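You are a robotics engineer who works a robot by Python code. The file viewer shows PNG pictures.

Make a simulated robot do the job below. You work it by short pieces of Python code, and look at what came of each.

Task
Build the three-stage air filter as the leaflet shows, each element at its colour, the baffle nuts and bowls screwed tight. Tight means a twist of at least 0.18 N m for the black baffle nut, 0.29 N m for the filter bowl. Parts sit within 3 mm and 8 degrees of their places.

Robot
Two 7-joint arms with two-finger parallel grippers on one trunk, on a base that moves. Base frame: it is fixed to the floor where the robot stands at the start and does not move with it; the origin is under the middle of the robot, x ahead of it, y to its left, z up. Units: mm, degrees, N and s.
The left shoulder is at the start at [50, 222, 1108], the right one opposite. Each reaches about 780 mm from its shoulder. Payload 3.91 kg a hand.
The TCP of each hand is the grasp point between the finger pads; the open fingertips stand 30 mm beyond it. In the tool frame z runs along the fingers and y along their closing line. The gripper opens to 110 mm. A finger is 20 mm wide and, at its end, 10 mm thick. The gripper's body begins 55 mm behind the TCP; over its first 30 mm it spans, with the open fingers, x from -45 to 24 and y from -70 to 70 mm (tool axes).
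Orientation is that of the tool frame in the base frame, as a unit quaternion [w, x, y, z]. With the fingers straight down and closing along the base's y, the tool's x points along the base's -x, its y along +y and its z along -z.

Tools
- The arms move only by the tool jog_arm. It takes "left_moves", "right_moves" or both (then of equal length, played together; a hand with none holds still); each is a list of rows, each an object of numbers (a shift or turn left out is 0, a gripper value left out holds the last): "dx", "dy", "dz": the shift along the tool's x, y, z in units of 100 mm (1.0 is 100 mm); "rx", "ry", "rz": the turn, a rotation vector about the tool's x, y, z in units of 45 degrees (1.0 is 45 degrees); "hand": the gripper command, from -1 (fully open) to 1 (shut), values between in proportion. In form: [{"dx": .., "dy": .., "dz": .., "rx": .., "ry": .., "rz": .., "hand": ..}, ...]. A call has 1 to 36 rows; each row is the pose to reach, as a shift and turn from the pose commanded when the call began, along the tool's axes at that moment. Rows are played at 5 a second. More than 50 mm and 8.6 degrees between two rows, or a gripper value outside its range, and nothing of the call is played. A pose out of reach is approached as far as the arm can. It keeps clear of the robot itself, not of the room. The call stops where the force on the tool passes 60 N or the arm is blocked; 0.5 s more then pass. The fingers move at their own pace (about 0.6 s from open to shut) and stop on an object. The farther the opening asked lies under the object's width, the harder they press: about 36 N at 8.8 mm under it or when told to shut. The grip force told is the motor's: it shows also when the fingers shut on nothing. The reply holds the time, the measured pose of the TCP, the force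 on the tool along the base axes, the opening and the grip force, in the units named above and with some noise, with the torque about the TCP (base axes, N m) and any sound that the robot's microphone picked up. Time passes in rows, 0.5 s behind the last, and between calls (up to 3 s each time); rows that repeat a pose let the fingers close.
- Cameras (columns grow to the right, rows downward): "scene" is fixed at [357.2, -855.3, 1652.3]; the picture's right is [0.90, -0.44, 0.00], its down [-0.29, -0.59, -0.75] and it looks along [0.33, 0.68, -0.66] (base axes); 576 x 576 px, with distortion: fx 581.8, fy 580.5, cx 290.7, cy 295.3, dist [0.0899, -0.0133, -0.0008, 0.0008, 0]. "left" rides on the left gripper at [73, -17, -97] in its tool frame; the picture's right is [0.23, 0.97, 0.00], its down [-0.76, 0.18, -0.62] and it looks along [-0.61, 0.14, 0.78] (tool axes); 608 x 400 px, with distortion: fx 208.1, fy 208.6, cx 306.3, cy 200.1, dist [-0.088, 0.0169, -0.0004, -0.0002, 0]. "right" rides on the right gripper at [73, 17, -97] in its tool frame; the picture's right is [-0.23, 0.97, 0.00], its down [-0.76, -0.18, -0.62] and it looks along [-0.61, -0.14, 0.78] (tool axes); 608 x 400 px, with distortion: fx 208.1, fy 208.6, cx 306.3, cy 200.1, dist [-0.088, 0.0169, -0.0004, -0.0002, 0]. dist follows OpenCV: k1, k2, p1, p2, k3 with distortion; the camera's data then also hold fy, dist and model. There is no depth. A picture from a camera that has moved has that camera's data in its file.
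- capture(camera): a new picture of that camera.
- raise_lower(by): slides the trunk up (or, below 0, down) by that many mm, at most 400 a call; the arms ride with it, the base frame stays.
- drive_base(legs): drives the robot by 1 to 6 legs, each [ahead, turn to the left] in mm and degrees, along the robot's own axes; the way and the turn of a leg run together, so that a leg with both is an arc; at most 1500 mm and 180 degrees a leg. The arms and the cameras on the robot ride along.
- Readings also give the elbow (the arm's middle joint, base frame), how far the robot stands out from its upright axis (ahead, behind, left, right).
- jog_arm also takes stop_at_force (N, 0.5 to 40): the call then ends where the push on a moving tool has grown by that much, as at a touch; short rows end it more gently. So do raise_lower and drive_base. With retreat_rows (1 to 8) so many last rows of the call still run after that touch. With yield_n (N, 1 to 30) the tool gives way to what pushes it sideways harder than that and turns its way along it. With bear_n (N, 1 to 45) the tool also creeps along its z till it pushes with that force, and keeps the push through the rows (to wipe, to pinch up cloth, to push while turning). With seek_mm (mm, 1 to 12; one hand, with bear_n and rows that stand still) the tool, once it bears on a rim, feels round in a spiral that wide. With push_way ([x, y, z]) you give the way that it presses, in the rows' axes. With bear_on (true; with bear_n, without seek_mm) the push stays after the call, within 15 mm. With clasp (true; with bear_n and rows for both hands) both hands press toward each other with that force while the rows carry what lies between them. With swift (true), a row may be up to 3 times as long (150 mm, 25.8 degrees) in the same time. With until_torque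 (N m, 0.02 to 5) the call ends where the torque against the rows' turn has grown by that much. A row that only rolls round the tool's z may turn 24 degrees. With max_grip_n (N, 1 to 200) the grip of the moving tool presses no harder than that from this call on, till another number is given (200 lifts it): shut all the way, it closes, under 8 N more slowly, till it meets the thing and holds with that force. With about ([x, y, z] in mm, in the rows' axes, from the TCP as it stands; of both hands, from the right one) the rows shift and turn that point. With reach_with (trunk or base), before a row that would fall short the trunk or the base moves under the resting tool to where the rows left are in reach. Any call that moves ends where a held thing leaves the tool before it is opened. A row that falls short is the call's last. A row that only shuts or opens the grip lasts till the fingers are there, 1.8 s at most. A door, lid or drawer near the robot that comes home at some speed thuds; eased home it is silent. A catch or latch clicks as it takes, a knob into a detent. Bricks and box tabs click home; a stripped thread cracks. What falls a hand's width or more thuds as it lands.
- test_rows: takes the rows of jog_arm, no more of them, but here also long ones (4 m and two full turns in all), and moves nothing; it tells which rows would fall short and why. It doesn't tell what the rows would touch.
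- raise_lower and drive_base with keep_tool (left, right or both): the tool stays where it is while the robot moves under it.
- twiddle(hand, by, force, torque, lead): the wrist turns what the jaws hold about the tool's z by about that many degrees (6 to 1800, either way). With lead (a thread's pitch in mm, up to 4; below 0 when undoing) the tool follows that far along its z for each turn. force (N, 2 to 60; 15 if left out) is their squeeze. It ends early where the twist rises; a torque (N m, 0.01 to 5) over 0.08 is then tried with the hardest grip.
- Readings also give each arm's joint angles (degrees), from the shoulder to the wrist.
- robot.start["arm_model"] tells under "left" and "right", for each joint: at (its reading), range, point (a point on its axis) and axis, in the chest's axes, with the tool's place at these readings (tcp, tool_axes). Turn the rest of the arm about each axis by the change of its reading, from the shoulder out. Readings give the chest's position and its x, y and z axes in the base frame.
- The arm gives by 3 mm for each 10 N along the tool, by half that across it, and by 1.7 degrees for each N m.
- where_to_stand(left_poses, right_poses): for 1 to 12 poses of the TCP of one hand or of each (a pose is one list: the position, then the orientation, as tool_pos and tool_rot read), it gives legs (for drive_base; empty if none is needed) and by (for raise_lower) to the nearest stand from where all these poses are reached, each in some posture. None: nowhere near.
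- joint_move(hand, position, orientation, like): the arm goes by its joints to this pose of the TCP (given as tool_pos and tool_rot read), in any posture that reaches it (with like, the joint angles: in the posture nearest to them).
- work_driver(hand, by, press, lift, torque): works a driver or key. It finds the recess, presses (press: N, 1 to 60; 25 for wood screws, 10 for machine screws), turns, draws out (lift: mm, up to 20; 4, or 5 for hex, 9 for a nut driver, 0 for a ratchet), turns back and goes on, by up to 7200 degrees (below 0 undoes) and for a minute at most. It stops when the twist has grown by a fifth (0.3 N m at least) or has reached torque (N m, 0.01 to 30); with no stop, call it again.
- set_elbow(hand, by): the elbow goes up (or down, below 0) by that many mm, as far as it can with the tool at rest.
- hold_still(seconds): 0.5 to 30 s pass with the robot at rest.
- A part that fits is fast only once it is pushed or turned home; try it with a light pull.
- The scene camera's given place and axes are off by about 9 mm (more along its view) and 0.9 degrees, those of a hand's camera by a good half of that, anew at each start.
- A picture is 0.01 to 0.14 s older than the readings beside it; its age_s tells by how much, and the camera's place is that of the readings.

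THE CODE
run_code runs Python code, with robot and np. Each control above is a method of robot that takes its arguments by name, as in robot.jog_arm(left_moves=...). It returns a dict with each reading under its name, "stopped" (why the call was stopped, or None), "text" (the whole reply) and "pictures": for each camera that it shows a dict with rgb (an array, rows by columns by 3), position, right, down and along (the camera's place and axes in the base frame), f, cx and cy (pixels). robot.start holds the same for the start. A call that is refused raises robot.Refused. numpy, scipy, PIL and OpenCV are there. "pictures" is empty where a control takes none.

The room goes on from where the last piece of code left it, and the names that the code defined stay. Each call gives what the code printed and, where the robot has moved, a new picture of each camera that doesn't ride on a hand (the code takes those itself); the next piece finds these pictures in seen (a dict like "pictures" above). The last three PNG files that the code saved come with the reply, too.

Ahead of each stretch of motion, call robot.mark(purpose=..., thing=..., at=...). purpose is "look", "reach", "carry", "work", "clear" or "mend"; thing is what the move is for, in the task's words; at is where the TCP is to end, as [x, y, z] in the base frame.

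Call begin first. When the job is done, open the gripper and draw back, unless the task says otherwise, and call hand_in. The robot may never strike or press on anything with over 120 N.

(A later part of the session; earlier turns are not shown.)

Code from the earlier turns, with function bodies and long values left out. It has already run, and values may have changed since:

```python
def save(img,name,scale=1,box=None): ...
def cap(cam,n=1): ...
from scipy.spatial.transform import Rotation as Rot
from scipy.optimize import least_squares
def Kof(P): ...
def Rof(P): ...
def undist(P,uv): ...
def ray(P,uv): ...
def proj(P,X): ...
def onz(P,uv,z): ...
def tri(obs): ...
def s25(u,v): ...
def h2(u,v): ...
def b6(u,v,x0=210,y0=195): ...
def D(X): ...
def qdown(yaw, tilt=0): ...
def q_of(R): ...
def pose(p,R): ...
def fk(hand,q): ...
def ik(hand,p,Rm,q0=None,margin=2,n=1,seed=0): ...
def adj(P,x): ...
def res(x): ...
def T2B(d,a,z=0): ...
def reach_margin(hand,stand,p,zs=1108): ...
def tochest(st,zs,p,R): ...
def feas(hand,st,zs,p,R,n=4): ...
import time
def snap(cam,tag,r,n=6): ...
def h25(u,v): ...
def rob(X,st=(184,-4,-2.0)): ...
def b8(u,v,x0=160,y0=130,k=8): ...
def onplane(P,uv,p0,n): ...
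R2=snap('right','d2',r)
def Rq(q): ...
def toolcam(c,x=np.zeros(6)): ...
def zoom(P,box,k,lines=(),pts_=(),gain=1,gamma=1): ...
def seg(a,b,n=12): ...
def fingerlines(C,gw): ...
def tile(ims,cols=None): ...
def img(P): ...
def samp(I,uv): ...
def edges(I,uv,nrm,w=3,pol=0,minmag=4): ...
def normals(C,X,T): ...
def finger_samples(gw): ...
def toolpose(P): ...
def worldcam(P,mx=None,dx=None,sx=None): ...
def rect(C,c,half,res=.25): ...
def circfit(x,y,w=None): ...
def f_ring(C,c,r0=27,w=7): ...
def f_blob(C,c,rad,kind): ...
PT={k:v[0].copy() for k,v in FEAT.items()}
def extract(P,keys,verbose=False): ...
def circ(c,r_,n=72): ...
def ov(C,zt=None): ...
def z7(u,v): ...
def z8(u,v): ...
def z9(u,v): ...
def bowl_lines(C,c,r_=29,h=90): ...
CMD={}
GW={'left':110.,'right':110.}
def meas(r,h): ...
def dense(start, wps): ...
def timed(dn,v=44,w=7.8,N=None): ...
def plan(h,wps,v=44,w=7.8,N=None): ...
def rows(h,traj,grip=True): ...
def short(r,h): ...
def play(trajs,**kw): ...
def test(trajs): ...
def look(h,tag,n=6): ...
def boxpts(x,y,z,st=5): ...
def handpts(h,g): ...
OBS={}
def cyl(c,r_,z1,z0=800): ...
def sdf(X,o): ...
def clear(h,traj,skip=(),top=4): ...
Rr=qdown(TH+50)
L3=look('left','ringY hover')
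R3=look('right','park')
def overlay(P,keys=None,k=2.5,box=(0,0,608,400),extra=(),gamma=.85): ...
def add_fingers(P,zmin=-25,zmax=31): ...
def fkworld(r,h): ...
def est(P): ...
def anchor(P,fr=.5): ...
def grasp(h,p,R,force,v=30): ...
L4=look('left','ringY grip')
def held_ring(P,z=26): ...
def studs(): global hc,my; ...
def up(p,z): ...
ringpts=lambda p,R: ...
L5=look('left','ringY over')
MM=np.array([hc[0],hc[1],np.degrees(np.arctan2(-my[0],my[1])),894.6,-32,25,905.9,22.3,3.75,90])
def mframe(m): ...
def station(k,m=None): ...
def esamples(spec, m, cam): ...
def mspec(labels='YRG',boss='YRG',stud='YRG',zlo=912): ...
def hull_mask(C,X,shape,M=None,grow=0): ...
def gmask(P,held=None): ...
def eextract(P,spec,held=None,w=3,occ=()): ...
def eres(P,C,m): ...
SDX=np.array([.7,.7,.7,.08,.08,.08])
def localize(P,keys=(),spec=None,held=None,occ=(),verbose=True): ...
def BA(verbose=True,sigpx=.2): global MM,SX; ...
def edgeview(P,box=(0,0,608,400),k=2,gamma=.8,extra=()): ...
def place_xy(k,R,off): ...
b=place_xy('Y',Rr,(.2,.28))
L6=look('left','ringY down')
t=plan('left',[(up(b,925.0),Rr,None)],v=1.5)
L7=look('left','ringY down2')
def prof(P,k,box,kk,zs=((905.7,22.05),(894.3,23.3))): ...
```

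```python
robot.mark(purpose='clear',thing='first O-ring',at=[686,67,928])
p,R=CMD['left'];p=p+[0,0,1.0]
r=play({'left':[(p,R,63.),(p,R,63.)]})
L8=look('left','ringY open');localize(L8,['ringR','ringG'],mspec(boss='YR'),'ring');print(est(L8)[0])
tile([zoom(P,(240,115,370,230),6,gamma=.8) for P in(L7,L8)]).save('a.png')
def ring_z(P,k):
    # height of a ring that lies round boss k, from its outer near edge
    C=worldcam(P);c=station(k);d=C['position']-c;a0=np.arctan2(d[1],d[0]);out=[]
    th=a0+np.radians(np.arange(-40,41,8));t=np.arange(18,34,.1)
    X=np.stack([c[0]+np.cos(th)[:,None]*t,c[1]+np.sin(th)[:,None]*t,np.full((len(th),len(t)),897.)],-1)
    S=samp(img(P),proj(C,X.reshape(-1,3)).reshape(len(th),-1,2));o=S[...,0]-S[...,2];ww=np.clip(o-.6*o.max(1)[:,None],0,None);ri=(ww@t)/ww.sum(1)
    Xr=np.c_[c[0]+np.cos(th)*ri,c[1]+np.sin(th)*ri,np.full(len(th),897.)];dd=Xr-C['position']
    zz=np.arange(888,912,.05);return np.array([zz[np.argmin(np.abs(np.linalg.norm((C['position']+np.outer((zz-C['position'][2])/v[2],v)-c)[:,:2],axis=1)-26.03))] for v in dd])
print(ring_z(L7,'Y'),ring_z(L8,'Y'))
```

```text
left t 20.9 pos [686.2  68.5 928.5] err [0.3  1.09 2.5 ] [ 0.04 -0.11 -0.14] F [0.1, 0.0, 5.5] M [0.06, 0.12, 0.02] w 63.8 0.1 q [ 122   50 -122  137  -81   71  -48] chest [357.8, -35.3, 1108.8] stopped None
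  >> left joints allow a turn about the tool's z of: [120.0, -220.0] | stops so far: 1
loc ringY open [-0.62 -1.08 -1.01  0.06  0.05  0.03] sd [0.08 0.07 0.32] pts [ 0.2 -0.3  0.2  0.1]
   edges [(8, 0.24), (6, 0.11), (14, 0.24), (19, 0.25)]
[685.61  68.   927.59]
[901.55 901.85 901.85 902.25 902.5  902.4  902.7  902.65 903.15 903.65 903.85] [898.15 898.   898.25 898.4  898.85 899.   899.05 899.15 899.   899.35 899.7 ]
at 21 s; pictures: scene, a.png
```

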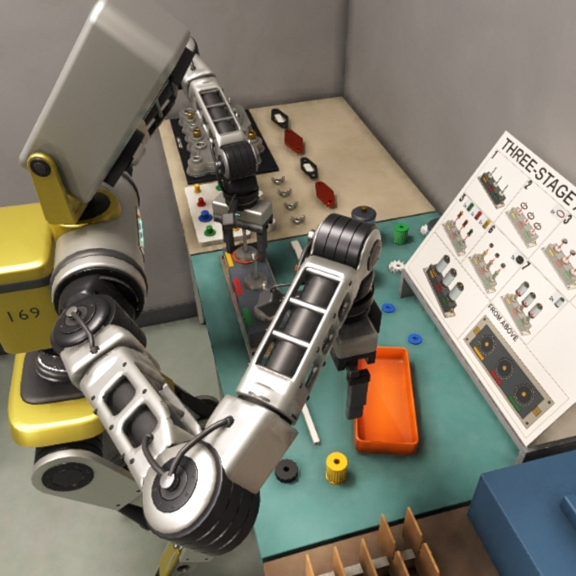

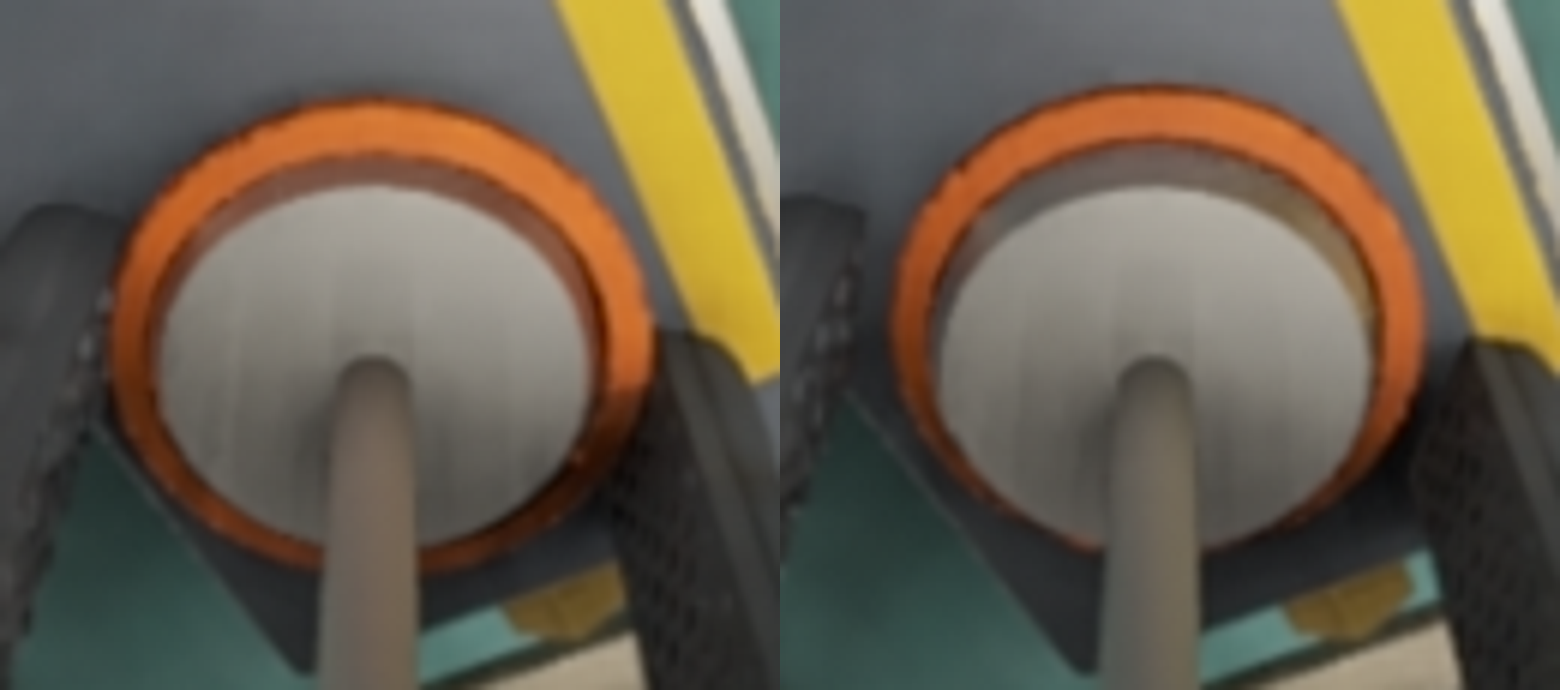

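```python
def handpts(h,g):
    cy=-17 if h=='left' else 17;o={}
    o['fingers']=np.vstack([boxpts((-10,10),(sg*g/2,sg*(g/2+t)),z,4) for sg in(-1,1) for t,z in((10,(5,32)),(16,(-55,5)))])
    o['body']=np.vstack([boxpts((-25,25),(-73,73),(-125,-55)),boxpts((-46,-25),(-45,45),(-125,-70)),boxpts((-40,40),(-40,40),(-190,-125),8)])
    o['cam']=boxpts((60,108),(cy-24,cy+24),(-132,-78));return o
ZT=848.3
for k in'YRG':OBS['stud'+k]=cyl(PT['b'+k],4,972);OBS['boss'+k]=cyl(PT['b'+k],24,906)
OBS['mani']=('box',71,154,-325,-55,895.5);OBS.pop('ringY')
CMD['left']=(est(L8)[0]-[0,0,1.7],Rr)
p0=CMD['left'][0];g=PT['ringR']
t=plan('left',[(up(p0,1030),None,None,26),(up(g,1030),None,72,70),(up(g,930),None,None)],v=40)
clear('left',t[2:],top=6);clear('left',[(g+[0,0,28],Rr,72)],skip=('ringR',))
robot.mark(purpose='reach',thing='second O-ring',at=[802,10,886])
r=play({'left':t})
L9=look('left','ringR hover');localize(L9,['ringG','w1','sw2'],mspec(boss='YR'));print(f_ring(worldcam(L9),PT['ringR']),PT['ringR'])
edgeview(L9).save('l.png')
```

```text
clear: bowl1/fingers 25, studY/fingers 27, ringR/fingers 38, mani/fingers 41, ringG/fingers 43, bowl1d/fingers 48
clear: bowl1/body 9, ringG/fingers 20, bowl1/fingers 25, bowl1d/body 27
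left t 23.5 pos [803.1  12.  931.9] err [1.02 1.68 1.9 ] [ 0.11  0.04 -0.03] F [0.2, 0.3, 0.7] M [0.02, -0.01, -0.03] w 71.5 0.1 q [ 114   35 -119  106  -74   72  -65] chest [356.9, -36.1, 1109.6] stopped None
  >> left joints allow a turn about the tool's z of: [110.0, -250.0] | stops so far: 1
loc ringR hover [-0.31 -1.01 -1.25  0.03  0.03  0.13] sd [0.16 0.24 0.21] pts [-0.1 -2.5 -3.4 -0.7 44.2 21.2]
   edges [(5, 0.33), (5, 0.31), (17, 0.35), (14, 0.13)]
(array([802.29,  10.52, 857.56]), np.float64(26.156284011306663), np.float64(0.06619876509499141), np.float64(1.0)) [802.08  10.32 857.56]
at 24 s; pictures: scene, l.png
```

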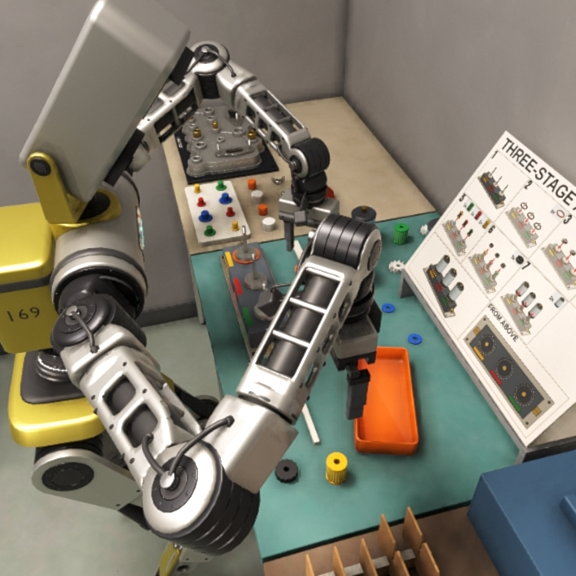

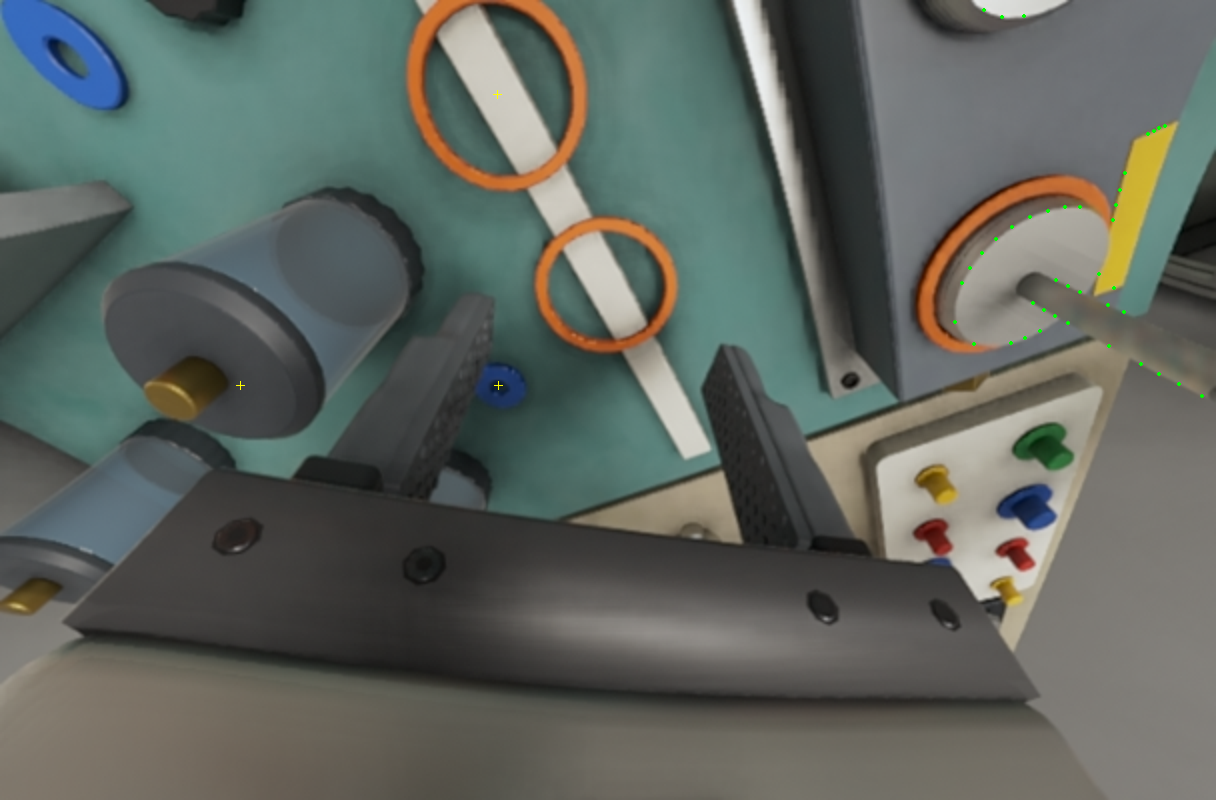

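```python
localize(L9,['ringG','ringR','h4'],mspec(boss='YR'));anchor(L9)
def ring_cycle(key,k,R0,R1):
    r=grasp('left',PT[key]+[0,0,27],R0,12)
    assert 53<r['left_grip_width']<58
    P=look('left',key+' grip',3);print(held_ring(P,27))
    OBS.pop(key,None);p0=CMD['left'][0];b=station(k)
    robot.mark(purpose='carry',thing='O-ring to its station',at=[float(v) for v in up(b,928)])
    t=plan('left',[(up(p0,975),None,None,30),(up(.75*p0+.25*b,1030),None,None,45),(up(b,1030),R1,None,28),(up(b,944),None,None)],v=38)
    print([round(min(sdf(ringpts(p,R),OBS['stud'+s_]).min() for s_ in'YRG')) for p,R,g in t]);clear('left',[(p,R,56) for p,R,g in t])
    r=play({'left':t});return look('left',key+' over')
L10=ring_cycle('ringR','R',Rr,Rr)
hr=held_ring(L10,27);print(hr);localize(L10,['sw1'],mspec(),'ring');edgeview(L10).save('l.png');print(est(L10)[0],station('R'))
```

```text
loc ringR hover [-0.47 -1.27 -1.15  0.02  0.01 -0.  ] sd [0.13 0.16 0.2 ] pts [-0.2 -0.3  0.4 -0.1  0.4  0.4]
   edges [(5, 0.25), (5, 0.14), (16, 0.43), (14, 0.13)]
anchor [0.25 0.55 0.07] [-0.04  0.01 -0.02]
left t 26.0 pos [803.2  11.3 883.8] err [ 1.12  0.98 -0.76] [ 0.11  0.04 -0.03] F [-0.3, -0.7, 0.4] M [0.02, -0.01, 0.02] w 56.1 10.5 q [ 109   34 -121  106  -79   67  -63] chest [357.0, -36.1, 1109.6] stopped None
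  >> left joints allow a turn about the tool's z of: [110.0, -240.0] | stops so far: 1
(array([-0.16,  0.29, 27.  ]), np.float64(26.26391154449498), np.float64(0.10071544528632932), np.float64(1.0))
[97, 97, 97, 90, 75, 50, 30, 25, 19, 19, 19, 19]
clear: bossR/fingers 7, mani/fingers 16, bowl1/body 20, ringG/fingers 22
left t 28.8 pos [667.7 -21.5 943.5] err [-1.56 -0.46 -0.5 ] [ 0.22  0.08 -0.03] F [-0.4, -0.4, -0.3] M [0.01, 0.03, -0.01] w 56.3 10.7 q [ 122   28 -116  129  -72   66  -37] chest [357.0, -36.1, 1109.1] stopped None
  >> left joints allow a turn about the tool's z of: [140.0, -240.0] | stops so far: 1
(array([-0.23,  0.45, 27.  ]), np.float64(26.327370801348163), np.float64(0.1234223805012658), np.float64(0.9027777777777778))
loc ringR over [ 0.3  -1.03 -0.1  -0.14  0.01 -0.06] sd [0.1  0.09 0.27] pts [-0.7 -0.6]
   edges [(26, 0.14), (20, 0.19)]
[669.12 -22.63 943.16] [669.26 -21.04   0.  ]
at 29 s; pictures: scene, l.png
```

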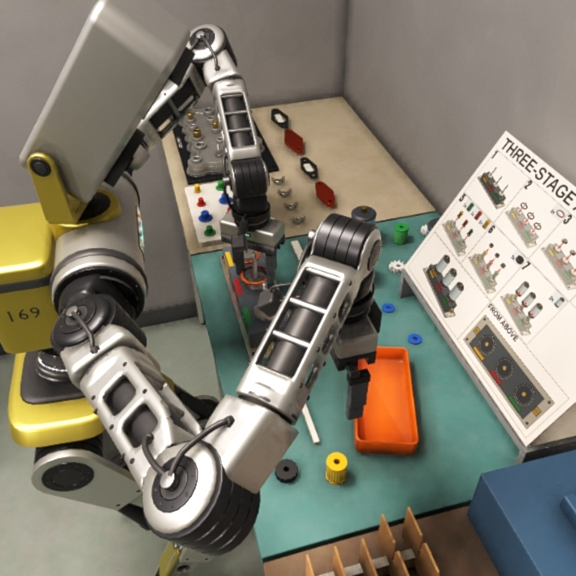

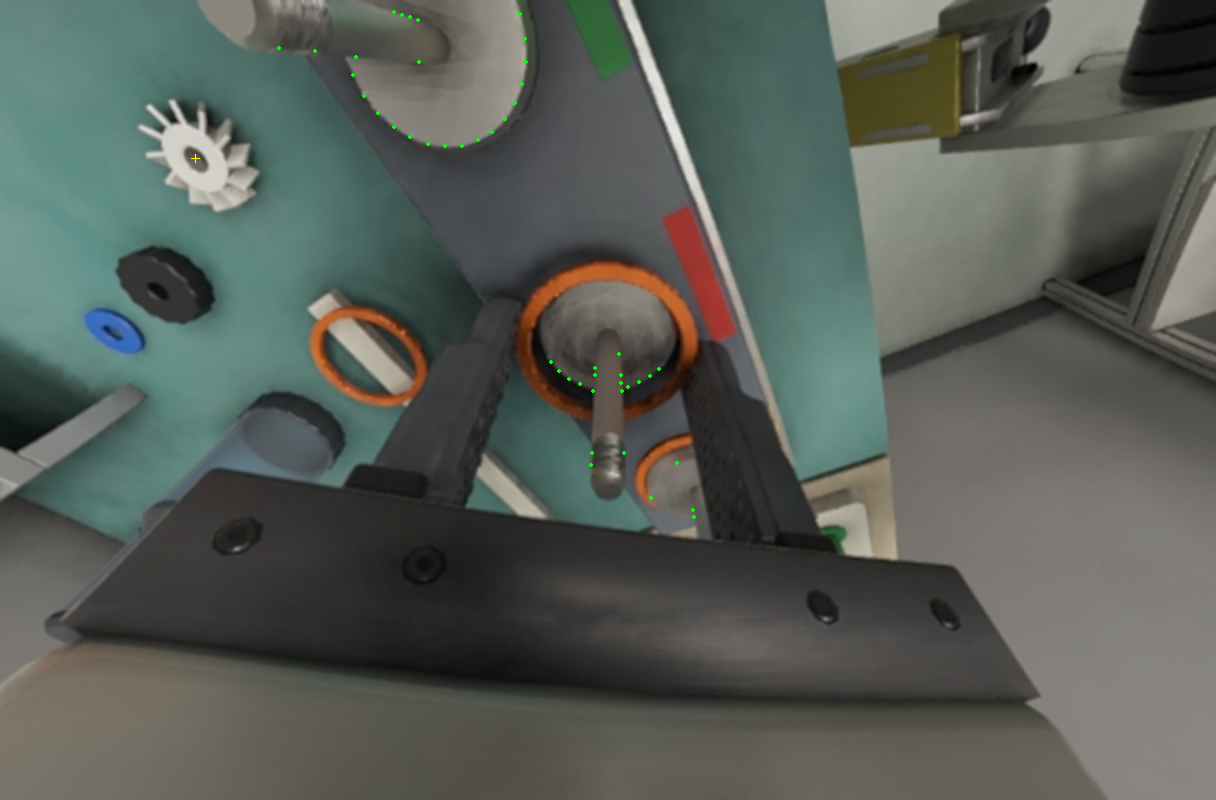

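```python
def localize(P,keys=(),spec=None,held=None,occ=(),verbose=True):
    for w in(4,2.75,2.5):
        P['obs']={};extract(P,keys)
        if spec is not None:eextract(P,spec,held,w,occ)
        def f(dx):
            C=worldcam(P,dx=dx);out=[dx/SDX/[1.5,1.5,1.5,1.3,1.3,1.3]]
            if P['obs']:
                Xs=np.array([PT[k] for k in P['obs']]);sg=np.hypot(.2,.2*C['f']/np.linalg.norm(Xs-C['position'],axis=1))
                out.append(((proj(C,Xs)-np.array(list(P['obs'].values())))/sg[:,None]).ravel())
            if spec is not None:out.append(eres(P,C,MM)/.7)
            return np.concatenate(out)
        so=least_squares(f,P['dx'],loss='soft_l1');P['dx']=so.x
    if verbose:
        sd=np.sqrt(np.diag(np.linalg.inv(so.jac.T@so.jac)));print('loc',P['tag'],P['dx'],'sd',sd[:3],'pts',so.fun[6:6+2*len(P['obs'])].round(1),'est',est(P)[0],'cmd',CMD[P['cam']][0])
        if spec is not None:
            rr=eres(P,worldcam(P),MM);print('   edges',[(int((P['eo'][0][:,0]==k).sum()),round(float(np.median(np.abs(rr[P['eo'][0][:,0]==k]))),2)) for k in range(4) if (P['eo'][0][:,0]==k).any()])
def anchor(P,fr=.5,fp=.7):
    h=P['cam'];p,R=est(P);p0,R0=CMD[h];print('anchor',p-p0,np.degrees((R*R0.inv()).as_rotvec()))
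    CMD[h]=(p0+fp*(p-p0),Rot.from_rotvec(fr*(R*R0.inv()).as_rotvec())*R0)
localize(L10,['sw1','nutC','w2'],mspec(),'ring');anchor(L10)
b=place_xy('R',Rr,hr[0])
t=plan('left',[(up(b,939),Rr,None,2),(up(b,928.8),None,None)],v=4.5)
r=play({'left':t},stop_at_force=6)
L11=look('left','ringR down');localize(L11,['sw1','nutC','w2'],mspec(),'ring');print(b)
edgeview(L11,(100,0,460,270),4).save('a.png')
```

```text
loc ringR over [ 0.21 -1.04 -0.22 -0.2   0.03 -0.01] sd [0.07 0.08 0.24] pts [-0.5 -0.5  0.6  0.3 -0.4  0.2] est [669.04 -22.64 943.04] cmd [669.26 -21.04 944.  ]
   edges [(12, 0.15), (8, 0.13), (31, 0.24), (29, 0.33)]
anchor [-0.23 -1.6  -0.96] [-0.05  0.07  0.04]
left t 30.3 pos [668.6 -21.  930.1] err [-0.77  0.53  1.3 ] [0.11 0.04 0.08] F [-0.5, 0.0, -0.4] M [0.03, -0.03, 0.03] w 56.3 10.1 q [ 120   28 -117  129  -75   65  -36] chest [356.9, -36.1, 1109.1] stopped None
  >> left joints allow a turn about the tool's z of: [140.0, -240.0] | stops so far: 1
loc ringR down [ 0.21 -0.78 -0.57 -0.05  0.05 -0.07] sd [0.07 0.06 0.25] pts [-0.4 -0.4  0.2 -0.5 -0.1  0.3] est [669.46 -21.76 928.83] cmd [669.37 -21.53 928.8 ]
   edges [(10, 0.16), (8, 0.19), (19, 0.33), (24, 0.33)]
[669.37 -21.53   0.  ]
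at 30 s; pictures: scene, a.png
```

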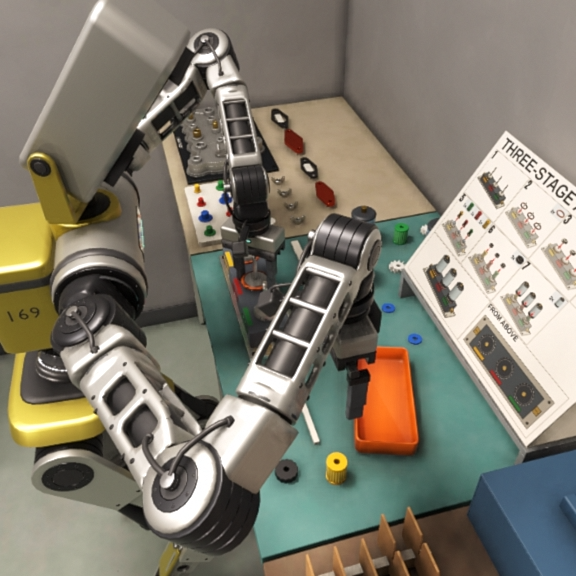

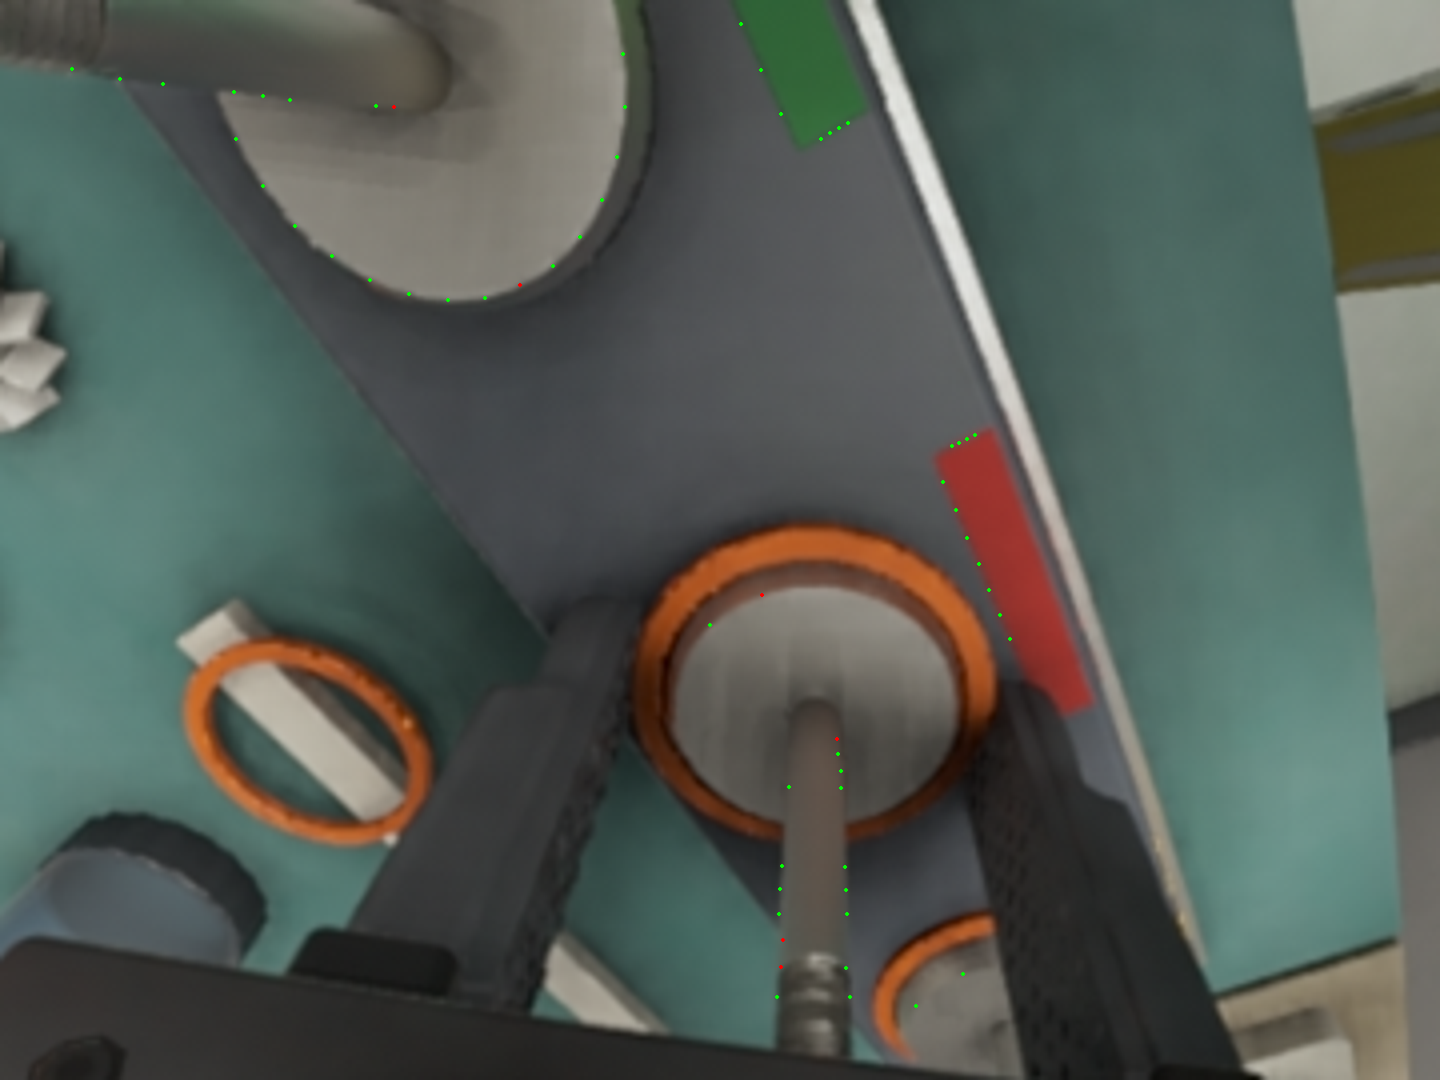

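```python
def release(h,g,n=2):
    p,R=CMD[h];GW0=GW[h];return [(p,R,float(g))]*n
def plan_from(h,g0,wps,**k): return timed(dense((*CMD[h],g0),wps),**k)
p0=CMD['left'][0];g=PT['ringG']
t=release('left',64,1)+plan_from('left',64,[(up(p0,1030),None,None,26),(up(g,1030),None,72,70),(up(g,930),None,None)],v=40)
clear('left',t[3:],top=6);clear('left',[(g+[0,0,27],Rr,72)],skip=('ringG',))
robot.mark(purpose='reach',thing='third O-ring',at=[789,-63,885])
r=play({'left':t})
L12=look('left','ringG hover');localize(L12,['ringG','sw1','nutC'],mspec(boss='YR'));edgeview(L12).save('l.png');print(ring_z(L12,'R'))
```

```text
clear: studR/fingers 28, bowl1/fingers 30, ringG/fingers 38, mani/fingers 42, studR/body 51, nutC/fingers 52
clear: bowl1/body 17, bowl1d/body 22, bowl1/fingers 30, plate/fingers 31
left t 33.6 pos [787.9 -63.2 931.2] err [-0.64  0.24  1.2 ] [0.18 0.19 0.08] F [-0.2, -0.5, -0.4] M [0.0, 0.0, 0.03] w 71.8 0.1 q [ 113   21 -117  100  -70   70  -58] chest [357.0, -36.1, 1109.7] stopped None
  >> left joints allow a turn about the tool's z of: [110.0, -250.0] | stops so far: 1
loc ringG hover [ 0.63 -0.6  -2.21  0.09  0.14  0.05] sd [0.15 0.16 0.24] pts [ 0.5  0.8 -1.4 24.8  1.4 -2.4] est [788.93 -64.03 928.93] cmd [788.54 -63.44 930.  ]
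   edges [(14, 0.31), (12, 0.18), (51, 0.2), (37, 0.16)]
[896.8  897.1  897.2  897.25 897.35 897.4  897.35 897.5  897.55 897.4  897.6 ]
at 34 s; pictures: scene, l.png
```

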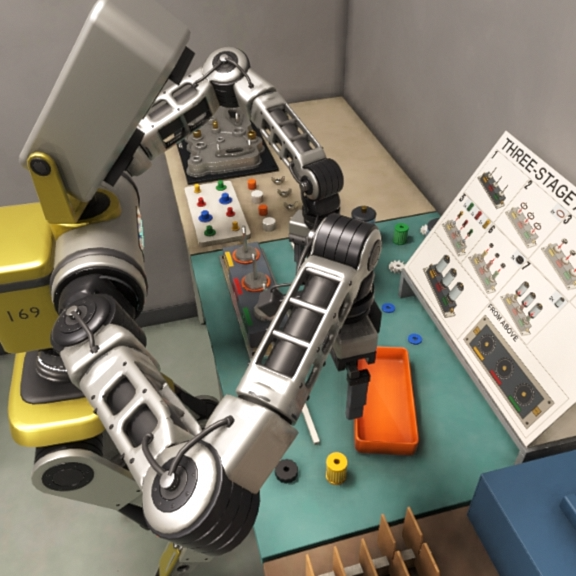

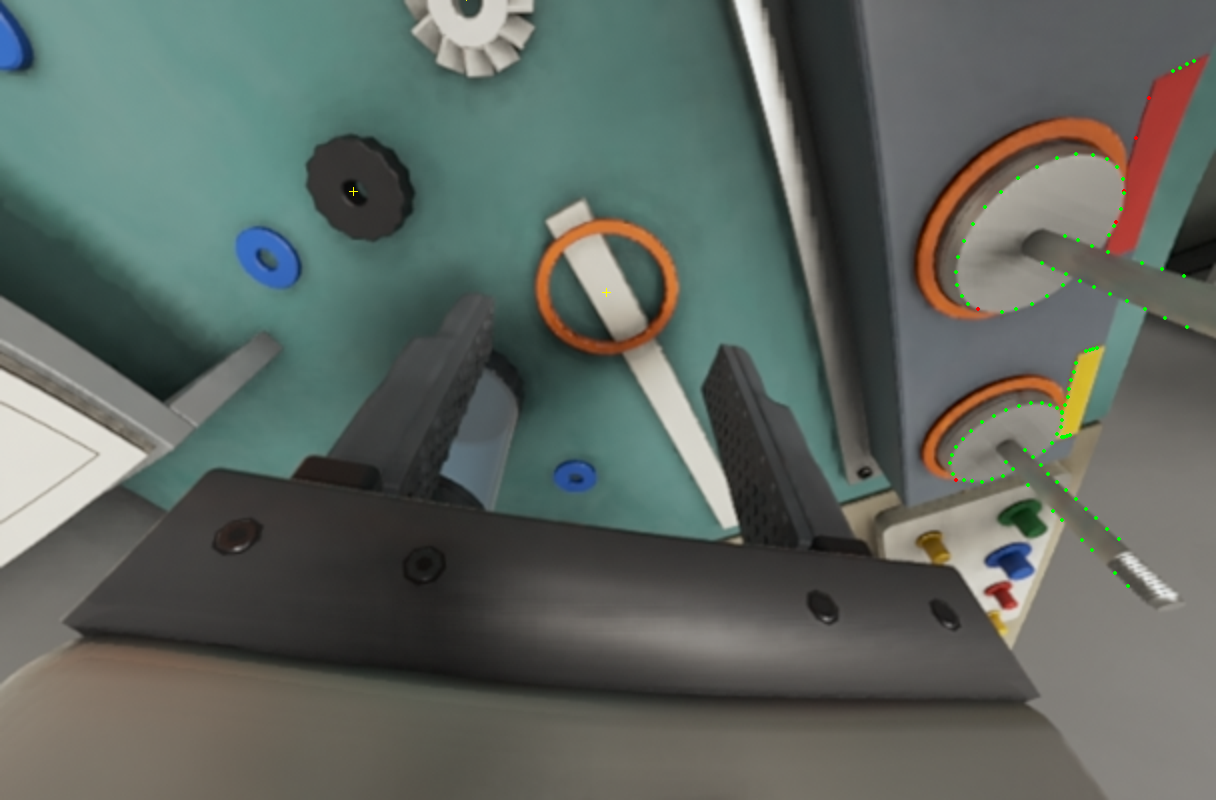

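```python
localize(L12,['ringG','w1','w2'],mspec(boss='YR'));anchor(L12)
L13=ring_cycle('ringG','G',Rr,Rr)
hr=held_ring(L13,27);print(hr);localize(L13,['sw1'],mspec(),'ring');edgeview(L13).save('l.png');print(station('G'))
```

```text
loc ringG hover [ 0.57 -0.74 -1.76  0.02  0.02  0.  ] sd [0.15 0.13 0.14] pts [ 1.3  0.6  1.7  1.1 -0.3 -0.6] est [788.88 -64.16 929.38] cmd [788.54 -63.44 930.  ]
   edges [(14, 0.44), (12, 0.17), (51, 0.22), (37, 0.1)]
anchor [ 0.34 -0.72 -0.62] [0.17 0.12 0.1 ]
left t 36.3 pos [789.4 -63.1 884.5] err [ 0.86  0.34 -0.07] [0.28 0.22 0.08] F [0.1, -0.1, 0.8] M [0.01, -0.04, -0.01] w 56.3 10.1 q [ 108   20 -120   99  -75   66  -57] chest [357.0, -36.1, 1109.7] stopped None
  >> left joints allow a turn about the tool's z of: [110.0, -240.0] | stops so far: 1
(array([ 0.19,  0.24, 27.  ]), np.float64(26.173641253005744), np.float64(0.07587274703220578), np.float64(1.0))
[94, 94, 93, 85, 72, 52, 31, 26, 19, 19, 19, 19]
clear: bossG/fingers 7, mani/fingers 16, studG/fingers 24, bowl1/body 25
left t 39.0 pos [ 652.3 -108.9  944.1] err [-0.66  0.68  0.1 ] [0.36 0.01 0.08] F [0.5, -0.4, 0.0] M [-0.01, -0.03, -0.02] w 56.1 9.6 q [ 121   10 -112  116  -67   64  -33] chest [357.9, -34.0, 1107.4] stopped None
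  >> left joints allow a turn about the tool's z of: [140.0, -260.0] | stops so far: 1
(array([ 0.33,  0.3 , 27.  ]), np.float64(26.078940752279888), np.float64(0.26118901501354314), np.float64(0.9305555555555556))
loc ringG over [ 0.46 -0.95 -1.28 -0.   -0.01  0.  ] sd [0.24 0.28 0.41] pts [-0.  0.] est [ 652.79 -109.67  943.38] cmd [ 652.96 -109.58  944.  ]
   edges [(16, 0.28), (15, 0.22)]
[ 652.96 -109.58    0.  ]
at 39 s; pictures: scene, l.png
```

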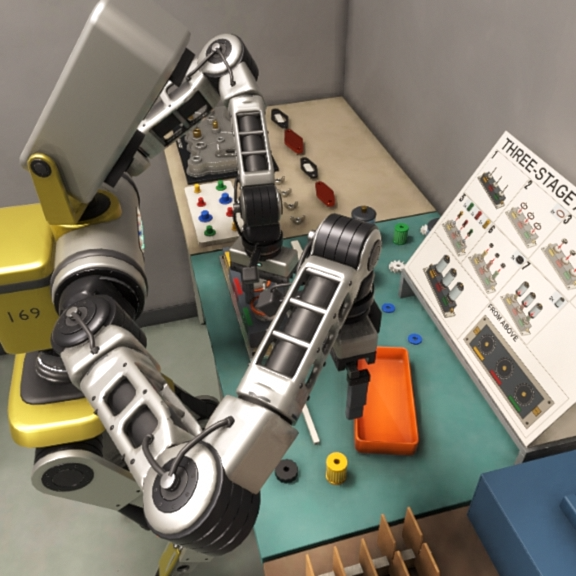

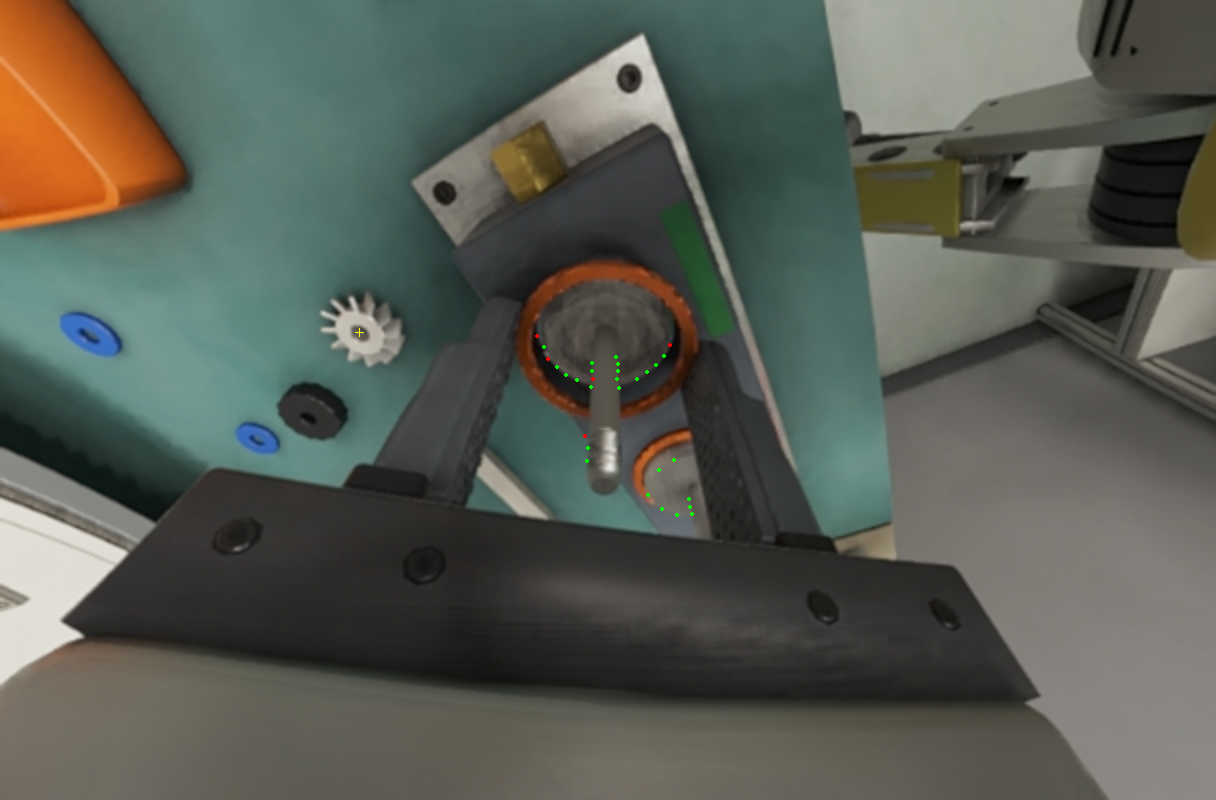

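```python
localize(L13,['sw1','w3','w2','h1','h2','nutC'],mspec(),'ring');anchor(L13)
b=place_xy('G',Rr,(.2,.27))
t=plan('left',[(up(b,939),Rr,None,2),(up(b,928.8),None,None)],v=4.5)
r=play({'left':t},stop_at_force=6)
L14=look('left','ringG down');localize(L14,['sw1','w3','w2','h1','h2','nutC'],mspec(),'ring');print(b)
edgeview(L14,(100,0,460,270),4).save('a.png')
for P in(L6,L7,L8):P['skip']=True
t0=time.time();BA();print(time.time()-t0)
```

```text
loc ringG over [ 0.51 -0.85 -1.34 -0.03 -0.03 -0.01] sd [0.14 0.17 0.26] pts [ 0.1 -0.2 -1.1 -0.9  0.7  0.5 -0.4  0.1  0.   0.3  1.2  0.4] est [ 652.84 -109.57  943.33] cmd [ 652.96 -109.58  944.  ]
   edges [(17, 0.23), (15, 0.23)]
anchor [-0.11  0.01 -0.67] [ 0.25 -0.06  0.07]
left t 40.4 pos [ 652.6 -108.3  929.1] err [-0.68  1.36  0.3 ] [0.36 0.01 0.08] F [0.3, 0.6, 0.3] M [-0.02, -0.04, 0.05] w 56.1 10.2 q [ 120    9 -114  116  -69   62  -32] chest [357.9, -34.1, 1107.4] stopped None
  >> left joints allow a turn about the tool's z of: [140.0, -260.0] | stops so far: 1
loc ringG down [-0.12 -1.77 -0.79 -0.06 -0.01 -0.02] sd [0.15 0.16 0.29] pts [ 0.1 -0.4 -1.  -0.4  0.6  0.1 -0.3 -0.1  0.1  0.4  1.2  0.5] est [ 652.9  -109.83  929.13] cmd [ 653.28 -109.66  928.8 ]
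   edges [(3, 0.17), (10, 0.15)]
[ 653.28 -109.66    0.  ]
left [-4.58  2.99 10.57 -0.18  0.15  0.03] [0.12 0.16 0.31 0.05 0.05 0.07] 
right [ 2.03  0.08 -0.72  0.12 -0.43 -0.74] [0.19 0.2  0.39 0.07 0.08 0.08] pad 9.54 
mani [669.05 -20.48 -10.41 896.   -31.52  25.16 906.53  21.93   3.83  90.  ] [0.25 0.28 0.08 0.48 0.1  0.08 0.46 0.05 0.03 0.14]
s0 scene None med 0.20 []
start left [-0.13  0.84  0.46  0.02 -0.02  0.06] med 0.24 []
start right [ 0.21 -0.06  0.19 -0.01 -0.03 -0.01] med 0.41 []
d1 left [-0.06  0.51  1.34  0.03  0.01 -0.01] med 0.16 []
d1 right [ 0.2   1.01 -0.04  0.02  0.01  0.04] med 0.20 []
d2 left [-0.31  0.22  0.5   0.02 -0.01  0.01] med 0.14 []
d2 right [ 0.32  1.24 -0.18 -0.01  0.02  0.03] med 0.14 []
ringY hover left [-0.44 -0.22 -0.98 -0.01 -0.   -0.  ] med 0.14 []
park right [ 0.55  1.13  0.32  0.01 -0.   -0.02] med 0.21 []
ringY grip left [-0.15 -0.4  -0.41  0.    0.   -0.02] med 0.12 []
ringY over left [-0.22 -0.95  0.98  0.01 -0.02 -0.06] med 0.14 []
ringR hover left [-0.69 -0.68 -0.41  0.   -0.01 -0.01] med 0.16 []
ringR over left [ 0.07 -0.53  0.37 -0.13 -0.01  0.02] med 0.15 []
ringR down left [ 0.05 -0.23  0.01 -0.    0.02 -0.03] med 0.17 []
ringG hover left [ 0.26  0.03 -1.13  0.02 -0.01 -0.01] med 0.22 []
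ringG over left [ 0.45 -0.15 -0.76  0.   -0.02  0.02] med 0.25 []
ringG down left [-0.19 -1.05 -0.19 -0.02  0.01  0.02] med 0.15 []
ringY [816.08  86.02 858.1 ] | ringR [801.91  10.88 858.09] | ringG [788.37 -62.87 858.09] | w1 [877.34  20.61 850.44] | w2 [ 892.53 -161.46  850.41] | w3 [ 889.67 -255.52  850.36] | sw1 [ 764.09 -160.66  856.08] | sw2 [979.55 -64.27 856.1 ] | sw3 [1114.44   15.46  856.09] | red [ 596.06 -246.97  887.35] | yel [ 618.25 -438.47  887.33] | green [1037.52   16.85  887.34] | nutA [ 553.42 -400.47  858.88] | nutB [ 556.48 -299.53  858.99] | nutC [ 834.94 -149.67  858.93] | h1 [ 602.81 -160.54  856.63] | h2 [ 681.3  -175.03  856.67] | h3 [657.16 134.28 856.7 ] | h4 [735.61 119.71 856.67]
10.747828006744385
at 40 s; pictures: scene, a.png
```

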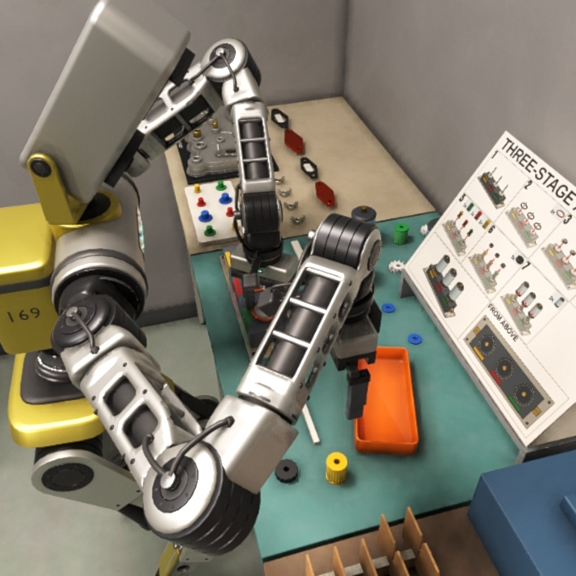

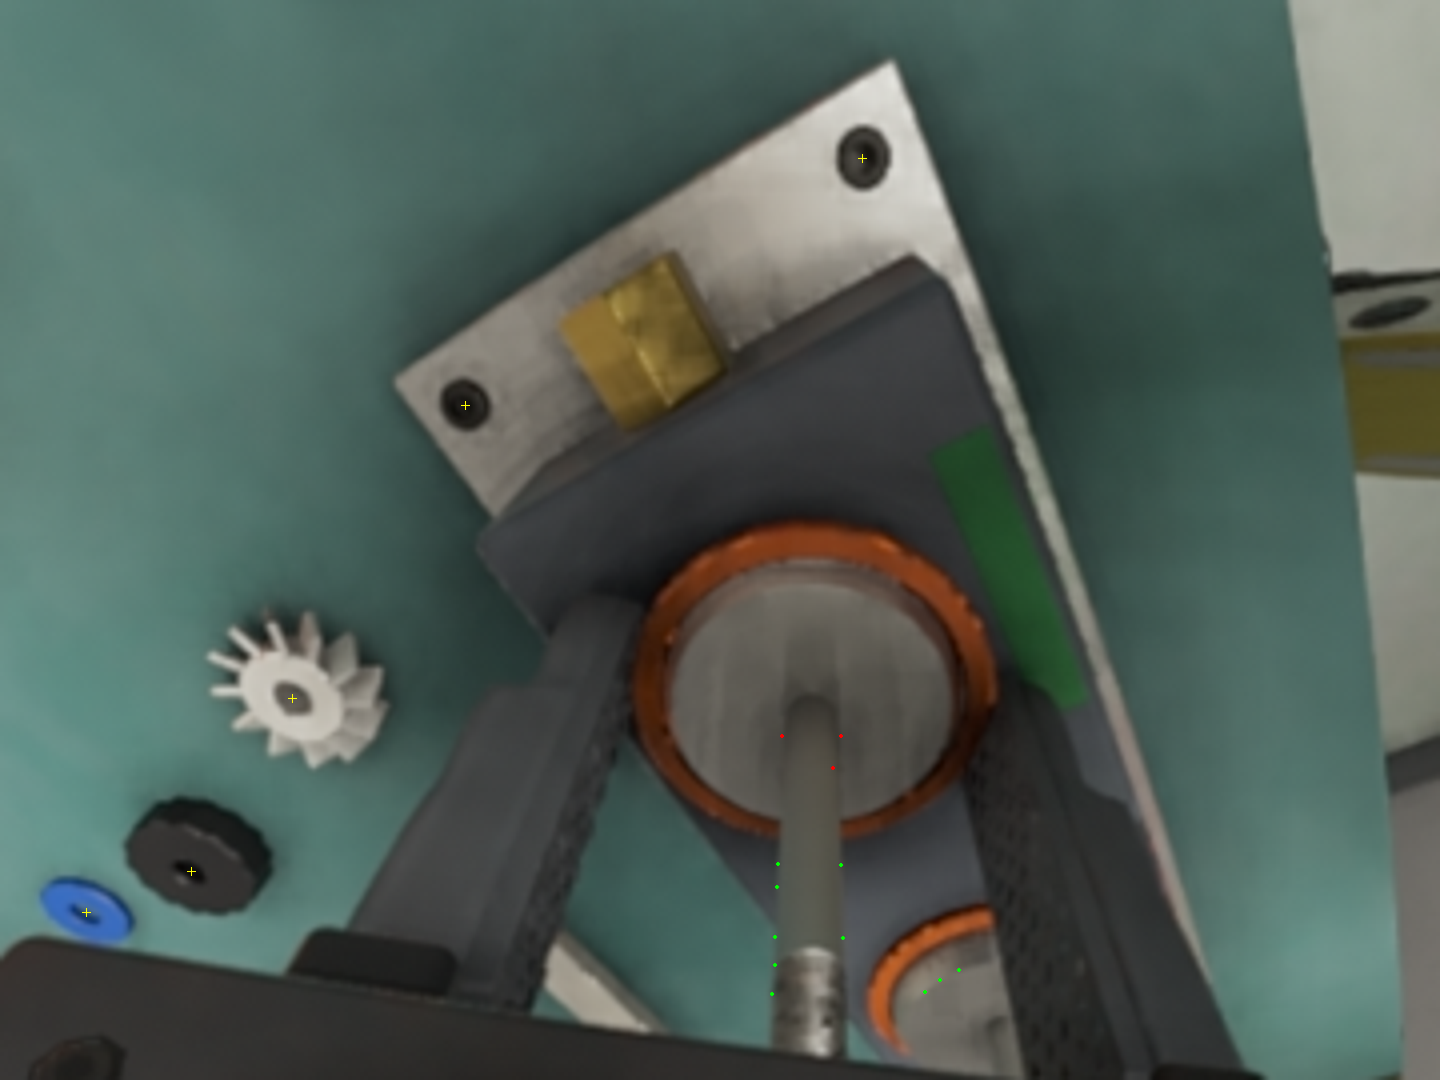

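```python
CMD['left']=(est(L14)[0],Rr);CMD['right']=(est(R3)[0],CMD['right'][1])
def tipov(P,k,half=16,kk=14,z=971):
    C=worldcam(P);u=proj(C,up(station(k),z-4));box=(int(u[0]-half),int(u[1]-half),int(u[0]+half),int(u[1]+half))
    return zoom(P,box,kk,[proj(C,circ(up(station(k),z),2.3)),proj(C,circ(up(station(k),z-2),3.8))],gamma=.75)
tile([tipov(L12,'Y'),tipov(L13,'G'),tipov(L10,'R'),tipov(R2,'Y'),tipov(R2,'G'),tipov(L10,'G',32,7)],3).save('a.png')
def partov(P,c,half,kk,cs):
    C=worldcam(P);u=proj(C,c);box=(int(u[0]-half),int(u[1]-half),int(u[0]+half),int(u[1]+half))
    return zoom(P,box,kk,[proj(C,circ(up(c,z),r_)) for z,r_ in cs],gamma=.8)
tile([partov(L11,PT['sw1'],40,9,[(856.1,19.5),(848.8,19.5),(856.1,4.2)]),partov(L3,PT['sw2'],40,9,[(856.1,19.5),(848.8,19.5),(856.1,4.2)]),partov(L9,PT['w2'],40,9,[(852,13),(848.8,13)]),partov(L12,PT['nutC'],40,9,[(858.9,18),(848.8,18)])],2).save('b.png')
```

```text
at 40 s; pictures: a.png, b.png
```

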